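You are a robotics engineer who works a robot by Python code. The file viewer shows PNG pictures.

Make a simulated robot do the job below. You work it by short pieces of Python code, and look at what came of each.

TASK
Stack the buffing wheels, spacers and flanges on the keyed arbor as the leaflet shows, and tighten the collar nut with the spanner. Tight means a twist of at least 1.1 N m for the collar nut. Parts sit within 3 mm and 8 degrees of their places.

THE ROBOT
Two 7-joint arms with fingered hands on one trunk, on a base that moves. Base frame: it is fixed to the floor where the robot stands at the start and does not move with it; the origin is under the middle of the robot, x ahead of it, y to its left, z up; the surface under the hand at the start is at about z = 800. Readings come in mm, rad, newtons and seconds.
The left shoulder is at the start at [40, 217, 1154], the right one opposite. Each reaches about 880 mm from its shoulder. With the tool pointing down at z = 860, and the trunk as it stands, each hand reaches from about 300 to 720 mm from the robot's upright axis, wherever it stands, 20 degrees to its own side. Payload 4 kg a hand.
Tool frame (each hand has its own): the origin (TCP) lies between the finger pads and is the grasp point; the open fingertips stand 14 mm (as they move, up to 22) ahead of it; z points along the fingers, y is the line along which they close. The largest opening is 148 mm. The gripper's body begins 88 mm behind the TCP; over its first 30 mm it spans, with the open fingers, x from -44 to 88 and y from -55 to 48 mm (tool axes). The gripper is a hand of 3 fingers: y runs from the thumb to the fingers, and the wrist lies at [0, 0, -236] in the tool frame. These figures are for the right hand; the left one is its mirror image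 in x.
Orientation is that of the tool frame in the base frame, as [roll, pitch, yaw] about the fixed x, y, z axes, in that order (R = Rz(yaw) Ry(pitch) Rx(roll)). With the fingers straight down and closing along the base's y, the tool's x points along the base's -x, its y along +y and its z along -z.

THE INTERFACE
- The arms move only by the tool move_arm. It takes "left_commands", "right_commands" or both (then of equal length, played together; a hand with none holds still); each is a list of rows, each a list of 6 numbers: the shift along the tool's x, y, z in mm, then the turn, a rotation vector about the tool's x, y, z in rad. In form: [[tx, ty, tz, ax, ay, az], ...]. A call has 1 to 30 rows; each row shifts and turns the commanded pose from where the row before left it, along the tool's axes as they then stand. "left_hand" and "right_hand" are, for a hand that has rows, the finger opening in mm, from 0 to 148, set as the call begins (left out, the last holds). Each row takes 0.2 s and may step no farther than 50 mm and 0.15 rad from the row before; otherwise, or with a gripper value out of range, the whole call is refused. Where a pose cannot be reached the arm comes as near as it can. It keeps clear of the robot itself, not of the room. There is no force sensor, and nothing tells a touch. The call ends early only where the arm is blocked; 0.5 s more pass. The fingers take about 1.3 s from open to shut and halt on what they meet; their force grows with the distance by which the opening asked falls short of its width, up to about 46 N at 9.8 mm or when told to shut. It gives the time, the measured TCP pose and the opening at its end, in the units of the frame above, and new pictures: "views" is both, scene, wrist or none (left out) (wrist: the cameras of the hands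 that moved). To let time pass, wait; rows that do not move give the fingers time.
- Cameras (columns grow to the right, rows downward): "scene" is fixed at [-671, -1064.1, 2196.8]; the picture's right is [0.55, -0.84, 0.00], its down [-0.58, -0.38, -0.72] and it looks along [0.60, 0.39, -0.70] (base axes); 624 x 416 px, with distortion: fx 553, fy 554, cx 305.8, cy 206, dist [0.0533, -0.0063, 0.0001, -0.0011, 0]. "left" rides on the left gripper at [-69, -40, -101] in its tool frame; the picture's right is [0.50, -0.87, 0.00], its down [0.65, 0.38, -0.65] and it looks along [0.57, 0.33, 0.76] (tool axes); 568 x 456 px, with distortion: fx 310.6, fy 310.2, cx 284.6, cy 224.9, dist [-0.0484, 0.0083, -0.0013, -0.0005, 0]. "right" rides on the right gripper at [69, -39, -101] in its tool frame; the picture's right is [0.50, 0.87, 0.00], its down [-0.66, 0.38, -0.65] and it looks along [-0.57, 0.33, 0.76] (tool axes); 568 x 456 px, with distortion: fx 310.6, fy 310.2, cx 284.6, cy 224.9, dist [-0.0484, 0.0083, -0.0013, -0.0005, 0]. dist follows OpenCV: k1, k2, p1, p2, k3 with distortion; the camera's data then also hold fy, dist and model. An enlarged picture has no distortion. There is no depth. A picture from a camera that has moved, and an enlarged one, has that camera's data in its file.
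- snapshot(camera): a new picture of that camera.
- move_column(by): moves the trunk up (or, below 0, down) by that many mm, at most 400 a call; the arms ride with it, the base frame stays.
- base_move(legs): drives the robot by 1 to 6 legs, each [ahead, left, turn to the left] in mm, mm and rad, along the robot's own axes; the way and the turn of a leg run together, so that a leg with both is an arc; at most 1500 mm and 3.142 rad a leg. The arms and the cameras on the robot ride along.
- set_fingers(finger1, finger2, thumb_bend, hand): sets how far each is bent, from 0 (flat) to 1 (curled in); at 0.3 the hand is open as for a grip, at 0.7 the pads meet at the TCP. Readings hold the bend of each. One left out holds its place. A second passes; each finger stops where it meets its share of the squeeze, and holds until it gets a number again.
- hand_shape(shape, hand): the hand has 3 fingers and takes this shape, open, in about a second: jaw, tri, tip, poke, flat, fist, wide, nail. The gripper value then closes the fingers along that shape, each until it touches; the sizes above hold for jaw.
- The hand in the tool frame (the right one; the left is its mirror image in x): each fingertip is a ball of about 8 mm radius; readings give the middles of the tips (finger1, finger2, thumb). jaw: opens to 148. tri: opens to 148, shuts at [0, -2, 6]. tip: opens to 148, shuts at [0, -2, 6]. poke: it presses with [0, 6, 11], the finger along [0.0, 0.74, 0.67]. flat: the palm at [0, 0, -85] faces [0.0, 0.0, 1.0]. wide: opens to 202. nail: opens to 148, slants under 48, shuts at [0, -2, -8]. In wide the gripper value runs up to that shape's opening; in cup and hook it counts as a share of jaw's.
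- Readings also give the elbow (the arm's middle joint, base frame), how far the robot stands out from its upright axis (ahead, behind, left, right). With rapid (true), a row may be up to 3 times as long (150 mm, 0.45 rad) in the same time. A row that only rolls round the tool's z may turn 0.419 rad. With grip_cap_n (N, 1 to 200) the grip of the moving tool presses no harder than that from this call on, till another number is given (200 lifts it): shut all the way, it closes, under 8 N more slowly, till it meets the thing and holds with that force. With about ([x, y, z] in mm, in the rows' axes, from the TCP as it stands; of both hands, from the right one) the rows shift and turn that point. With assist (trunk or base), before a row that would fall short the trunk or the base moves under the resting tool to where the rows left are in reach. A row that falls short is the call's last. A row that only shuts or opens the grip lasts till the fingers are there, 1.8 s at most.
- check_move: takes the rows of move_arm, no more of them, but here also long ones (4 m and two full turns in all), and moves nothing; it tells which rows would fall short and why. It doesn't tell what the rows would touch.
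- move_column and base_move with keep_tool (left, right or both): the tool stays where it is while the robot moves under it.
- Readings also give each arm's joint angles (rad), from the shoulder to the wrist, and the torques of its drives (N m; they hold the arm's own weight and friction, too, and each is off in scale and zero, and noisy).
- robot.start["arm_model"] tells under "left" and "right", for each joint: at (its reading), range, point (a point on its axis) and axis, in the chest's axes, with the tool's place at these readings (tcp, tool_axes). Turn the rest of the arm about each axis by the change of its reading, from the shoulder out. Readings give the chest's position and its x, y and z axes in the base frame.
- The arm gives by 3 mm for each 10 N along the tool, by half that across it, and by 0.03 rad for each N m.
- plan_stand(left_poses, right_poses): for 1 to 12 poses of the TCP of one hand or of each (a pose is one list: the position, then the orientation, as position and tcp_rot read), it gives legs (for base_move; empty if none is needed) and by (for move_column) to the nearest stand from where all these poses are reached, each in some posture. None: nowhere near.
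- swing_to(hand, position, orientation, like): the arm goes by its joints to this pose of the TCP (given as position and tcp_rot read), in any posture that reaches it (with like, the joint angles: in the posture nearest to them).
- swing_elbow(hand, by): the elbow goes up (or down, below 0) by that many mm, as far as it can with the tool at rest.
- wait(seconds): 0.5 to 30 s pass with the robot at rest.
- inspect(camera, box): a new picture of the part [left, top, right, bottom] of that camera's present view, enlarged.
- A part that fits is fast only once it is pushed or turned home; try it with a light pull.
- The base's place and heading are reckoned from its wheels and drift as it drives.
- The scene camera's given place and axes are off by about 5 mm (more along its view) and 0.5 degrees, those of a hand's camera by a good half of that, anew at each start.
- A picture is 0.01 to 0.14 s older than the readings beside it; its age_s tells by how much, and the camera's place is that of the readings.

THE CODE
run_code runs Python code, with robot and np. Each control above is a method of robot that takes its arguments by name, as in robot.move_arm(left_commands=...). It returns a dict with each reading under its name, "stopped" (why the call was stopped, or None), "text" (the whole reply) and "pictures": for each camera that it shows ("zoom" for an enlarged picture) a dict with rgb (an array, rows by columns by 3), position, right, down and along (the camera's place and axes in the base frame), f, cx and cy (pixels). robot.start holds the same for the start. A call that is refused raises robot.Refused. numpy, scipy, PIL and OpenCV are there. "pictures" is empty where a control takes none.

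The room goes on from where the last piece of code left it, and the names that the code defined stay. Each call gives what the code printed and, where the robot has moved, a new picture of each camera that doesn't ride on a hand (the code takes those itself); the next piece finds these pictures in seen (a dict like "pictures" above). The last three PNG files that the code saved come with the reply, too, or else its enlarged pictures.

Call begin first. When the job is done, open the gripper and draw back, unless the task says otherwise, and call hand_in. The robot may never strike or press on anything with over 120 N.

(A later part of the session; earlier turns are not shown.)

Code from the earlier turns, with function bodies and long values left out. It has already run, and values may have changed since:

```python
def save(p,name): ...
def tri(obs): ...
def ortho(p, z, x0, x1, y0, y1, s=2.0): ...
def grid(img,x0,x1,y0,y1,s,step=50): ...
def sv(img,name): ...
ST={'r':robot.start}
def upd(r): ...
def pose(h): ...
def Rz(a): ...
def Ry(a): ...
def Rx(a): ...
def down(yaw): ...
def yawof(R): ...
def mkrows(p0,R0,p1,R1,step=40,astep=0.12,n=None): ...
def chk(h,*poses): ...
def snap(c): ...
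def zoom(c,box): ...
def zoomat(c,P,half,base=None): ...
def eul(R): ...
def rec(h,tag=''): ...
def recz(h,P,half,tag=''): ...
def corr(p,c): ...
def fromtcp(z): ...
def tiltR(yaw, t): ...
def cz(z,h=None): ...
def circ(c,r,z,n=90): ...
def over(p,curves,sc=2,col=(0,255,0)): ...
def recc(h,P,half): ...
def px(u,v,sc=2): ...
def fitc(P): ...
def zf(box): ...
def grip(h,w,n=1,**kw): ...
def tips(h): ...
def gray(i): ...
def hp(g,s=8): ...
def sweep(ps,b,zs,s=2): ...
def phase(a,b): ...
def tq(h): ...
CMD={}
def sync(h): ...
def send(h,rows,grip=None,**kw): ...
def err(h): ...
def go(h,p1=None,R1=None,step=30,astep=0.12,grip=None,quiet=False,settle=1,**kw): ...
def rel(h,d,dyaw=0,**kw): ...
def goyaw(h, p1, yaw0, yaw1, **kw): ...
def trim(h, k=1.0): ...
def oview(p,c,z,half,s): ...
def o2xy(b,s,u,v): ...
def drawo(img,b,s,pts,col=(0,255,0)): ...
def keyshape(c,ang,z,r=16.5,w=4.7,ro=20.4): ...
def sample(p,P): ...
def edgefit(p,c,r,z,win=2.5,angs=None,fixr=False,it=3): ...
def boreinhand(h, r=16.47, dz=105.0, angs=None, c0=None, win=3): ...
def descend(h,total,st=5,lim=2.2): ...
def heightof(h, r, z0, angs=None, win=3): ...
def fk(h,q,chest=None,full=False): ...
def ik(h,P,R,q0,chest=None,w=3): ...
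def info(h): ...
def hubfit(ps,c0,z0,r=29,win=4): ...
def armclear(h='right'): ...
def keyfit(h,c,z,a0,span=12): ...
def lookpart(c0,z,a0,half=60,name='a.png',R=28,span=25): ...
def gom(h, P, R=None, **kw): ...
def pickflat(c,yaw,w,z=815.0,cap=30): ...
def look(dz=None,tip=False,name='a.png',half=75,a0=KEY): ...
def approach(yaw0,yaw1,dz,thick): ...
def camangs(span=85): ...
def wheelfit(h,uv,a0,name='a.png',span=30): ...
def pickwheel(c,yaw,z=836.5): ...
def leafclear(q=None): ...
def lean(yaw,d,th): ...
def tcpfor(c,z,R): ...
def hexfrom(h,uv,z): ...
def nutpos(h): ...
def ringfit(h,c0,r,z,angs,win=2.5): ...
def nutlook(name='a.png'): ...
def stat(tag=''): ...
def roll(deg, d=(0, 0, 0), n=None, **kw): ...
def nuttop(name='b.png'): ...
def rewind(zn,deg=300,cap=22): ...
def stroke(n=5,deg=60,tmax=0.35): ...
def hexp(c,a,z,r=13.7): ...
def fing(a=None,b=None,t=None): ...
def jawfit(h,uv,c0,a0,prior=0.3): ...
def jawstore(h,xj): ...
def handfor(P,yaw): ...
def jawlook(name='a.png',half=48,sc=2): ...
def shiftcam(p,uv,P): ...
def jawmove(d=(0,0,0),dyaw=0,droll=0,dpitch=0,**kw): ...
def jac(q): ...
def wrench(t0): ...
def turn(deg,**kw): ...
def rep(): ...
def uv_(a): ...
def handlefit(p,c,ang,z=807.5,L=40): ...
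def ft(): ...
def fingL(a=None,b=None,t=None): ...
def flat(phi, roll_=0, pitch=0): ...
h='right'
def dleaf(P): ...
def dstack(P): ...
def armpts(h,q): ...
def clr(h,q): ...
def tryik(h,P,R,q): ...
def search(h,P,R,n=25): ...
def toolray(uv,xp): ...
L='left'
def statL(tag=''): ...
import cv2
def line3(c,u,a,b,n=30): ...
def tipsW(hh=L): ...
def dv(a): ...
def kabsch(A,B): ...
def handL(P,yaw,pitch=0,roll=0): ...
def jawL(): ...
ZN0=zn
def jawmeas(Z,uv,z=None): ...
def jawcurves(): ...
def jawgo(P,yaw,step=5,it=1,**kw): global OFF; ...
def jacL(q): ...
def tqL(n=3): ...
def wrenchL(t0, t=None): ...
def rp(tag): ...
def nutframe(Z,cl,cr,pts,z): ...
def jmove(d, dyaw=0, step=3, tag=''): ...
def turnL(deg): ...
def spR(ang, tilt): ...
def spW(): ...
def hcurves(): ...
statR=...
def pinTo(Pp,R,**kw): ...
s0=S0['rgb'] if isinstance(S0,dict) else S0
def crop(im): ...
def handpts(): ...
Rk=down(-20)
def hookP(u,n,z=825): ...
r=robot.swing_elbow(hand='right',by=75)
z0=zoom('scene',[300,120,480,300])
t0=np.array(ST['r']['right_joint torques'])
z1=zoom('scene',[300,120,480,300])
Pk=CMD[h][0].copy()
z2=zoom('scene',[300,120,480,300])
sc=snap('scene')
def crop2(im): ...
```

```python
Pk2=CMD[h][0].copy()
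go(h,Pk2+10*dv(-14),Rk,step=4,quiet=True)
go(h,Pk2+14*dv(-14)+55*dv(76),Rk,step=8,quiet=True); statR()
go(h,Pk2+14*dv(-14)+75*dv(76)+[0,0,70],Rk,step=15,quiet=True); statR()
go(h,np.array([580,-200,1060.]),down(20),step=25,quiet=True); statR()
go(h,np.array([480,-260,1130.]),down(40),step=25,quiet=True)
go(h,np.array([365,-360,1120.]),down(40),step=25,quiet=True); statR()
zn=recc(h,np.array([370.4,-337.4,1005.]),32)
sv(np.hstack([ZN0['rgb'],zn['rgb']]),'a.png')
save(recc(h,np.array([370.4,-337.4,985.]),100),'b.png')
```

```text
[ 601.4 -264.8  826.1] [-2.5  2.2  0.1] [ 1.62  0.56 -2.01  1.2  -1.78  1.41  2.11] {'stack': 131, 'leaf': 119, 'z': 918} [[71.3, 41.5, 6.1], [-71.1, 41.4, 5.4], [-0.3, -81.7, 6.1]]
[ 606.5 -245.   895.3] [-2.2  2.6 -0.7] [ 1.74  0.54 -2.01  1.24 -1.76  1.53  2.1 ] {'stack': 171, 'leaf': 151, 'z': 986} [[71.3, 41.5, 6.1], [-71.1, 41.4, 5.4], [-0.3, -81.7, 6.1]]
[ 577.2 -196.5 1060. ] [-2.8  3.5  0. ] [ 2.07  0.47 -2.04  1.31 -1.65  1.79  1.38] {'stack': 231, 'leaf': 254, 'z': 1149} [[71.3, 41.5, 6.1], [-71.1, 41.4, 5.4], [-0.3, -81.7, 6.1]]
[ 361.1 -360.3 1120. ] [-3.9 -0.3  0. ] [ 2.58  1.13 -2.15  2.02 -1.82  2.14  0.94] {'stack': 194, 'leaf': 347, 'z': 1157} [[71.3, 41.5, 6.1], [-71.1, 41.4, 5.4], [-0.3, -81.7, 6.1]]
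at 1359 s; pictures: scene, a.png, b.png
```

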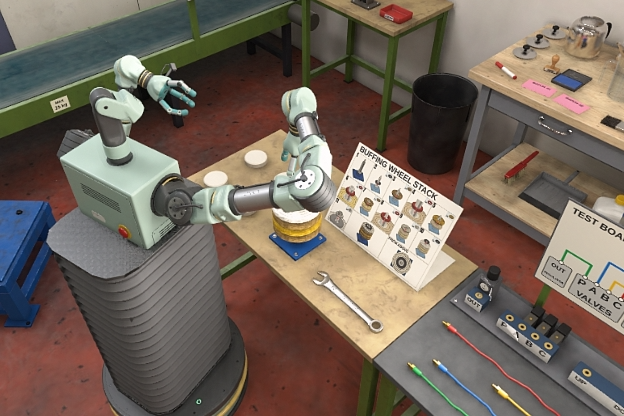

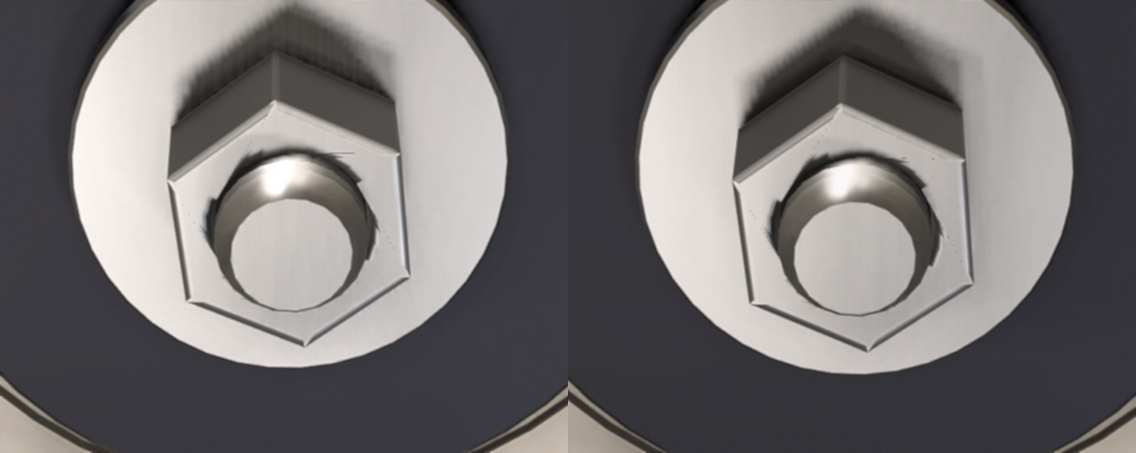

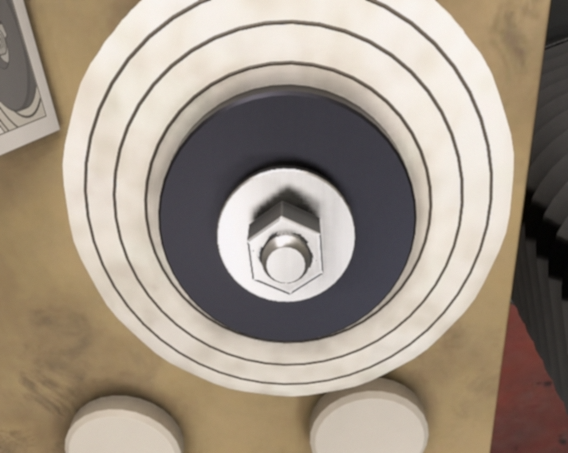

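```python
grip(L,148)
tg=(np.array([430,-40,1180.]),down(200))
c=chk(h,(np.array([400,-200,1170.]),down(120)),tg)
go(h,np.array([400,-200,1170.]),down(120),step=30,quiet=True)
go(h,np.array([440,-110,1130.]),down(200),step=30,quiet=True); statR()
save(recc(h,np.array([370.4,-337.4,930.]),130),'a.png')
go(h,np.array([400,-200,1200.]),down(120),step=30,quiet=True)
go(h,np.array([330,-450,1240.]),down(60),step=30,quiet=True); statR(); statL()
r=robot.wait(seconds=2); upd(r); print(r['left_grip_width'],r['right_grip_width'],r['robot x, y, heading'])
sc=snap('scene'); sv(np.vstack([cv2.resize(s0,None,fx=1.7,fy=1.7),cv2.resize(sc['rgb'],None,fx=1.7,fy=1.7)]),'c.png')
save(zoom('scene',[250,135,470,345]),'b.png')
```

```text
every row is in reach
right fingertips at the last pose, as now bent (base frame): [[512.0, -51.0, 1175.0], [379.0, -100.0, 1175.0], [403.0, 40.0, 1175.0]]
[ 437.2 -107.  1129.6] [-2.8  3.  -0.4] [ 2.25  0.48 -1.84  1.78 -1.57  1.85 -1.31] {'stack': 280, 'leaf': 420, 'z': 1158} [[71.3, 41.5, 6.1], [-71.1, 41.4, 5.4], [-0.3, -81.7, 6.1]]
[ 328.4 -449.7 1241.9] [-1.6  0.3  1.9] [ 2.97  1.08 -2.38  1.64 -2.16  2.73 -0.21] {'stack': 318, 'leaf': 413, 'z': 1159} [[71.3, 41.5, 6.1], [-71.1, 41.4, 5.4], [-0.3, -81.7, 6.1]]
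 L [ 477.9  198.3 1081.6] cmd [ 480.  200. 1080.] phi -75.2 pitch 25.2 xz -0.0 q [ 0.74  0.5   0.17  1.92 -2.32  2.32 -1.3 ] elb [276. 395. 944.] {'stack': 555, 'leaf': 706, 'z': 944}
147.6 147.0 [-0.3, 0.7, -0.001]
at 1374 s; pictures: scene, a.png, c.png, b.png
```

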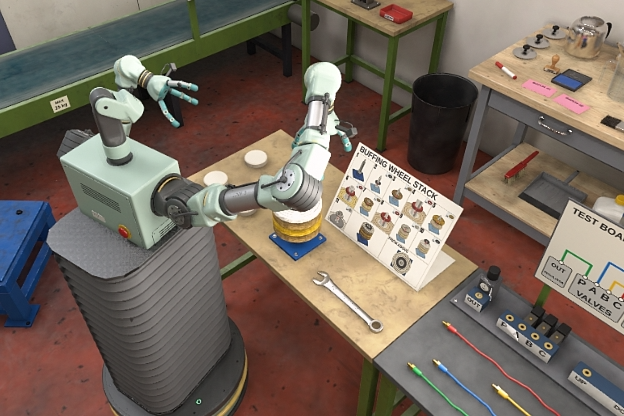

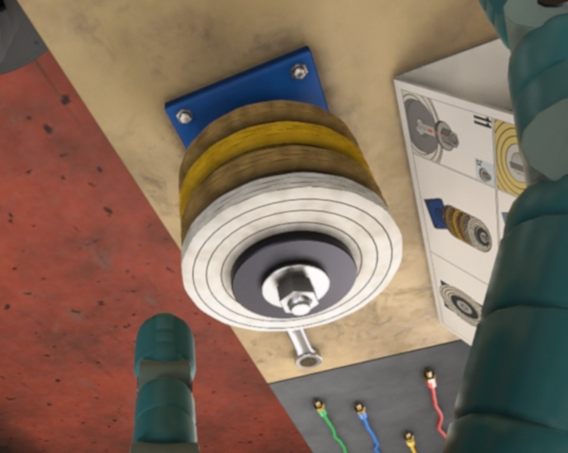

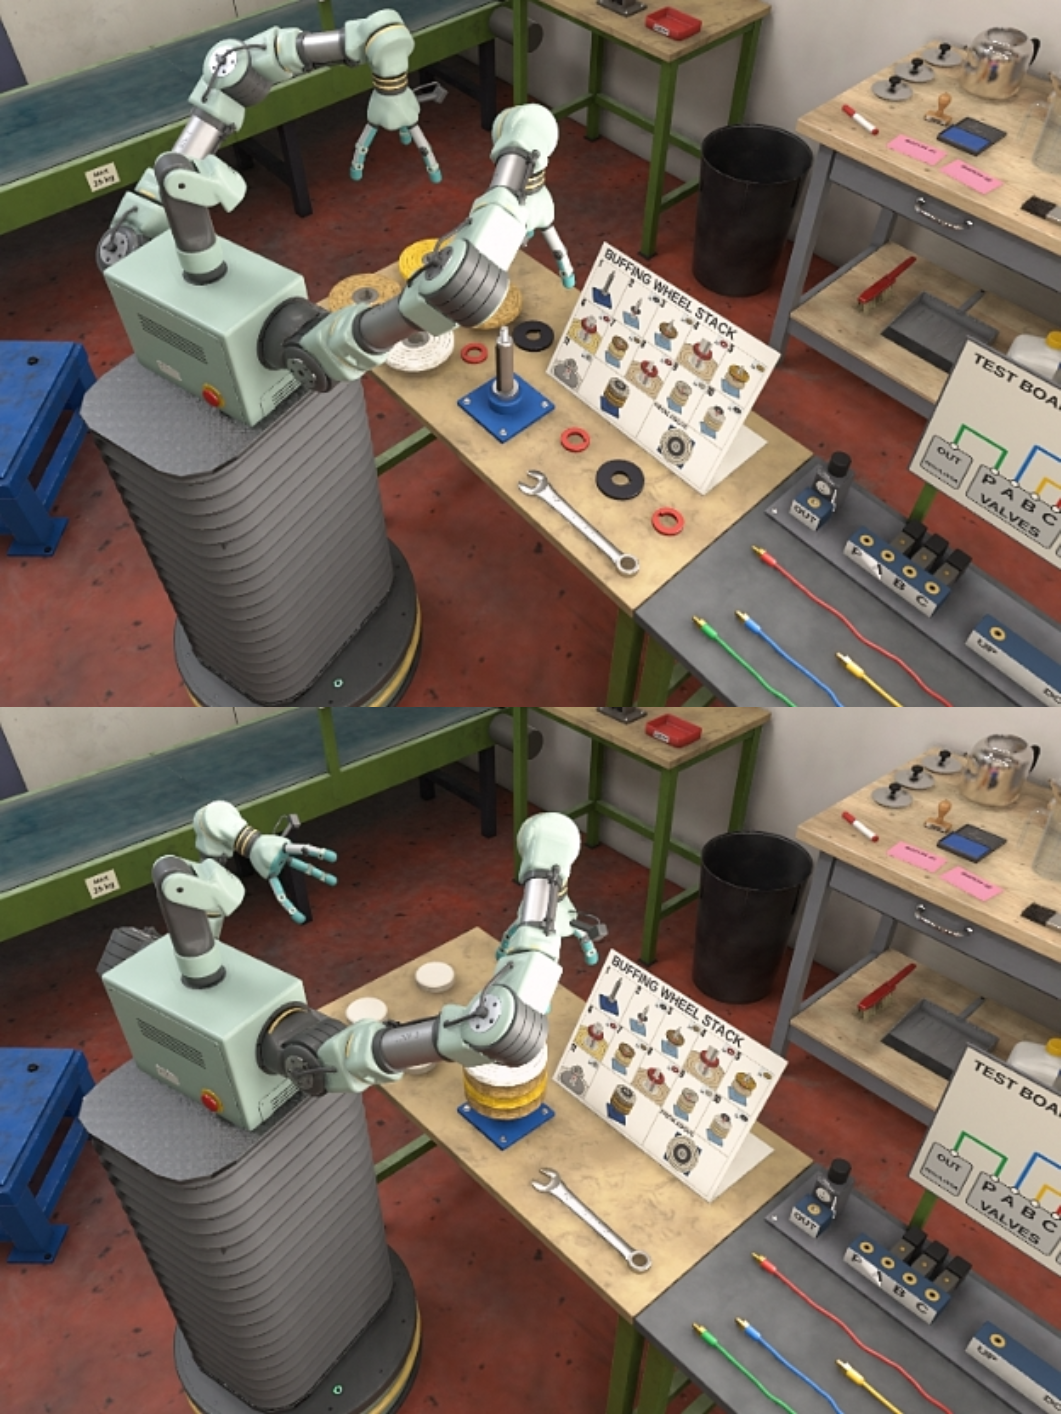

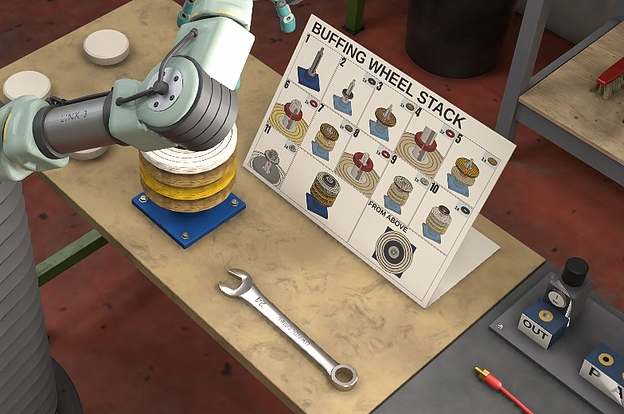

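Request:
hand_in()

```text
Handed in.
```

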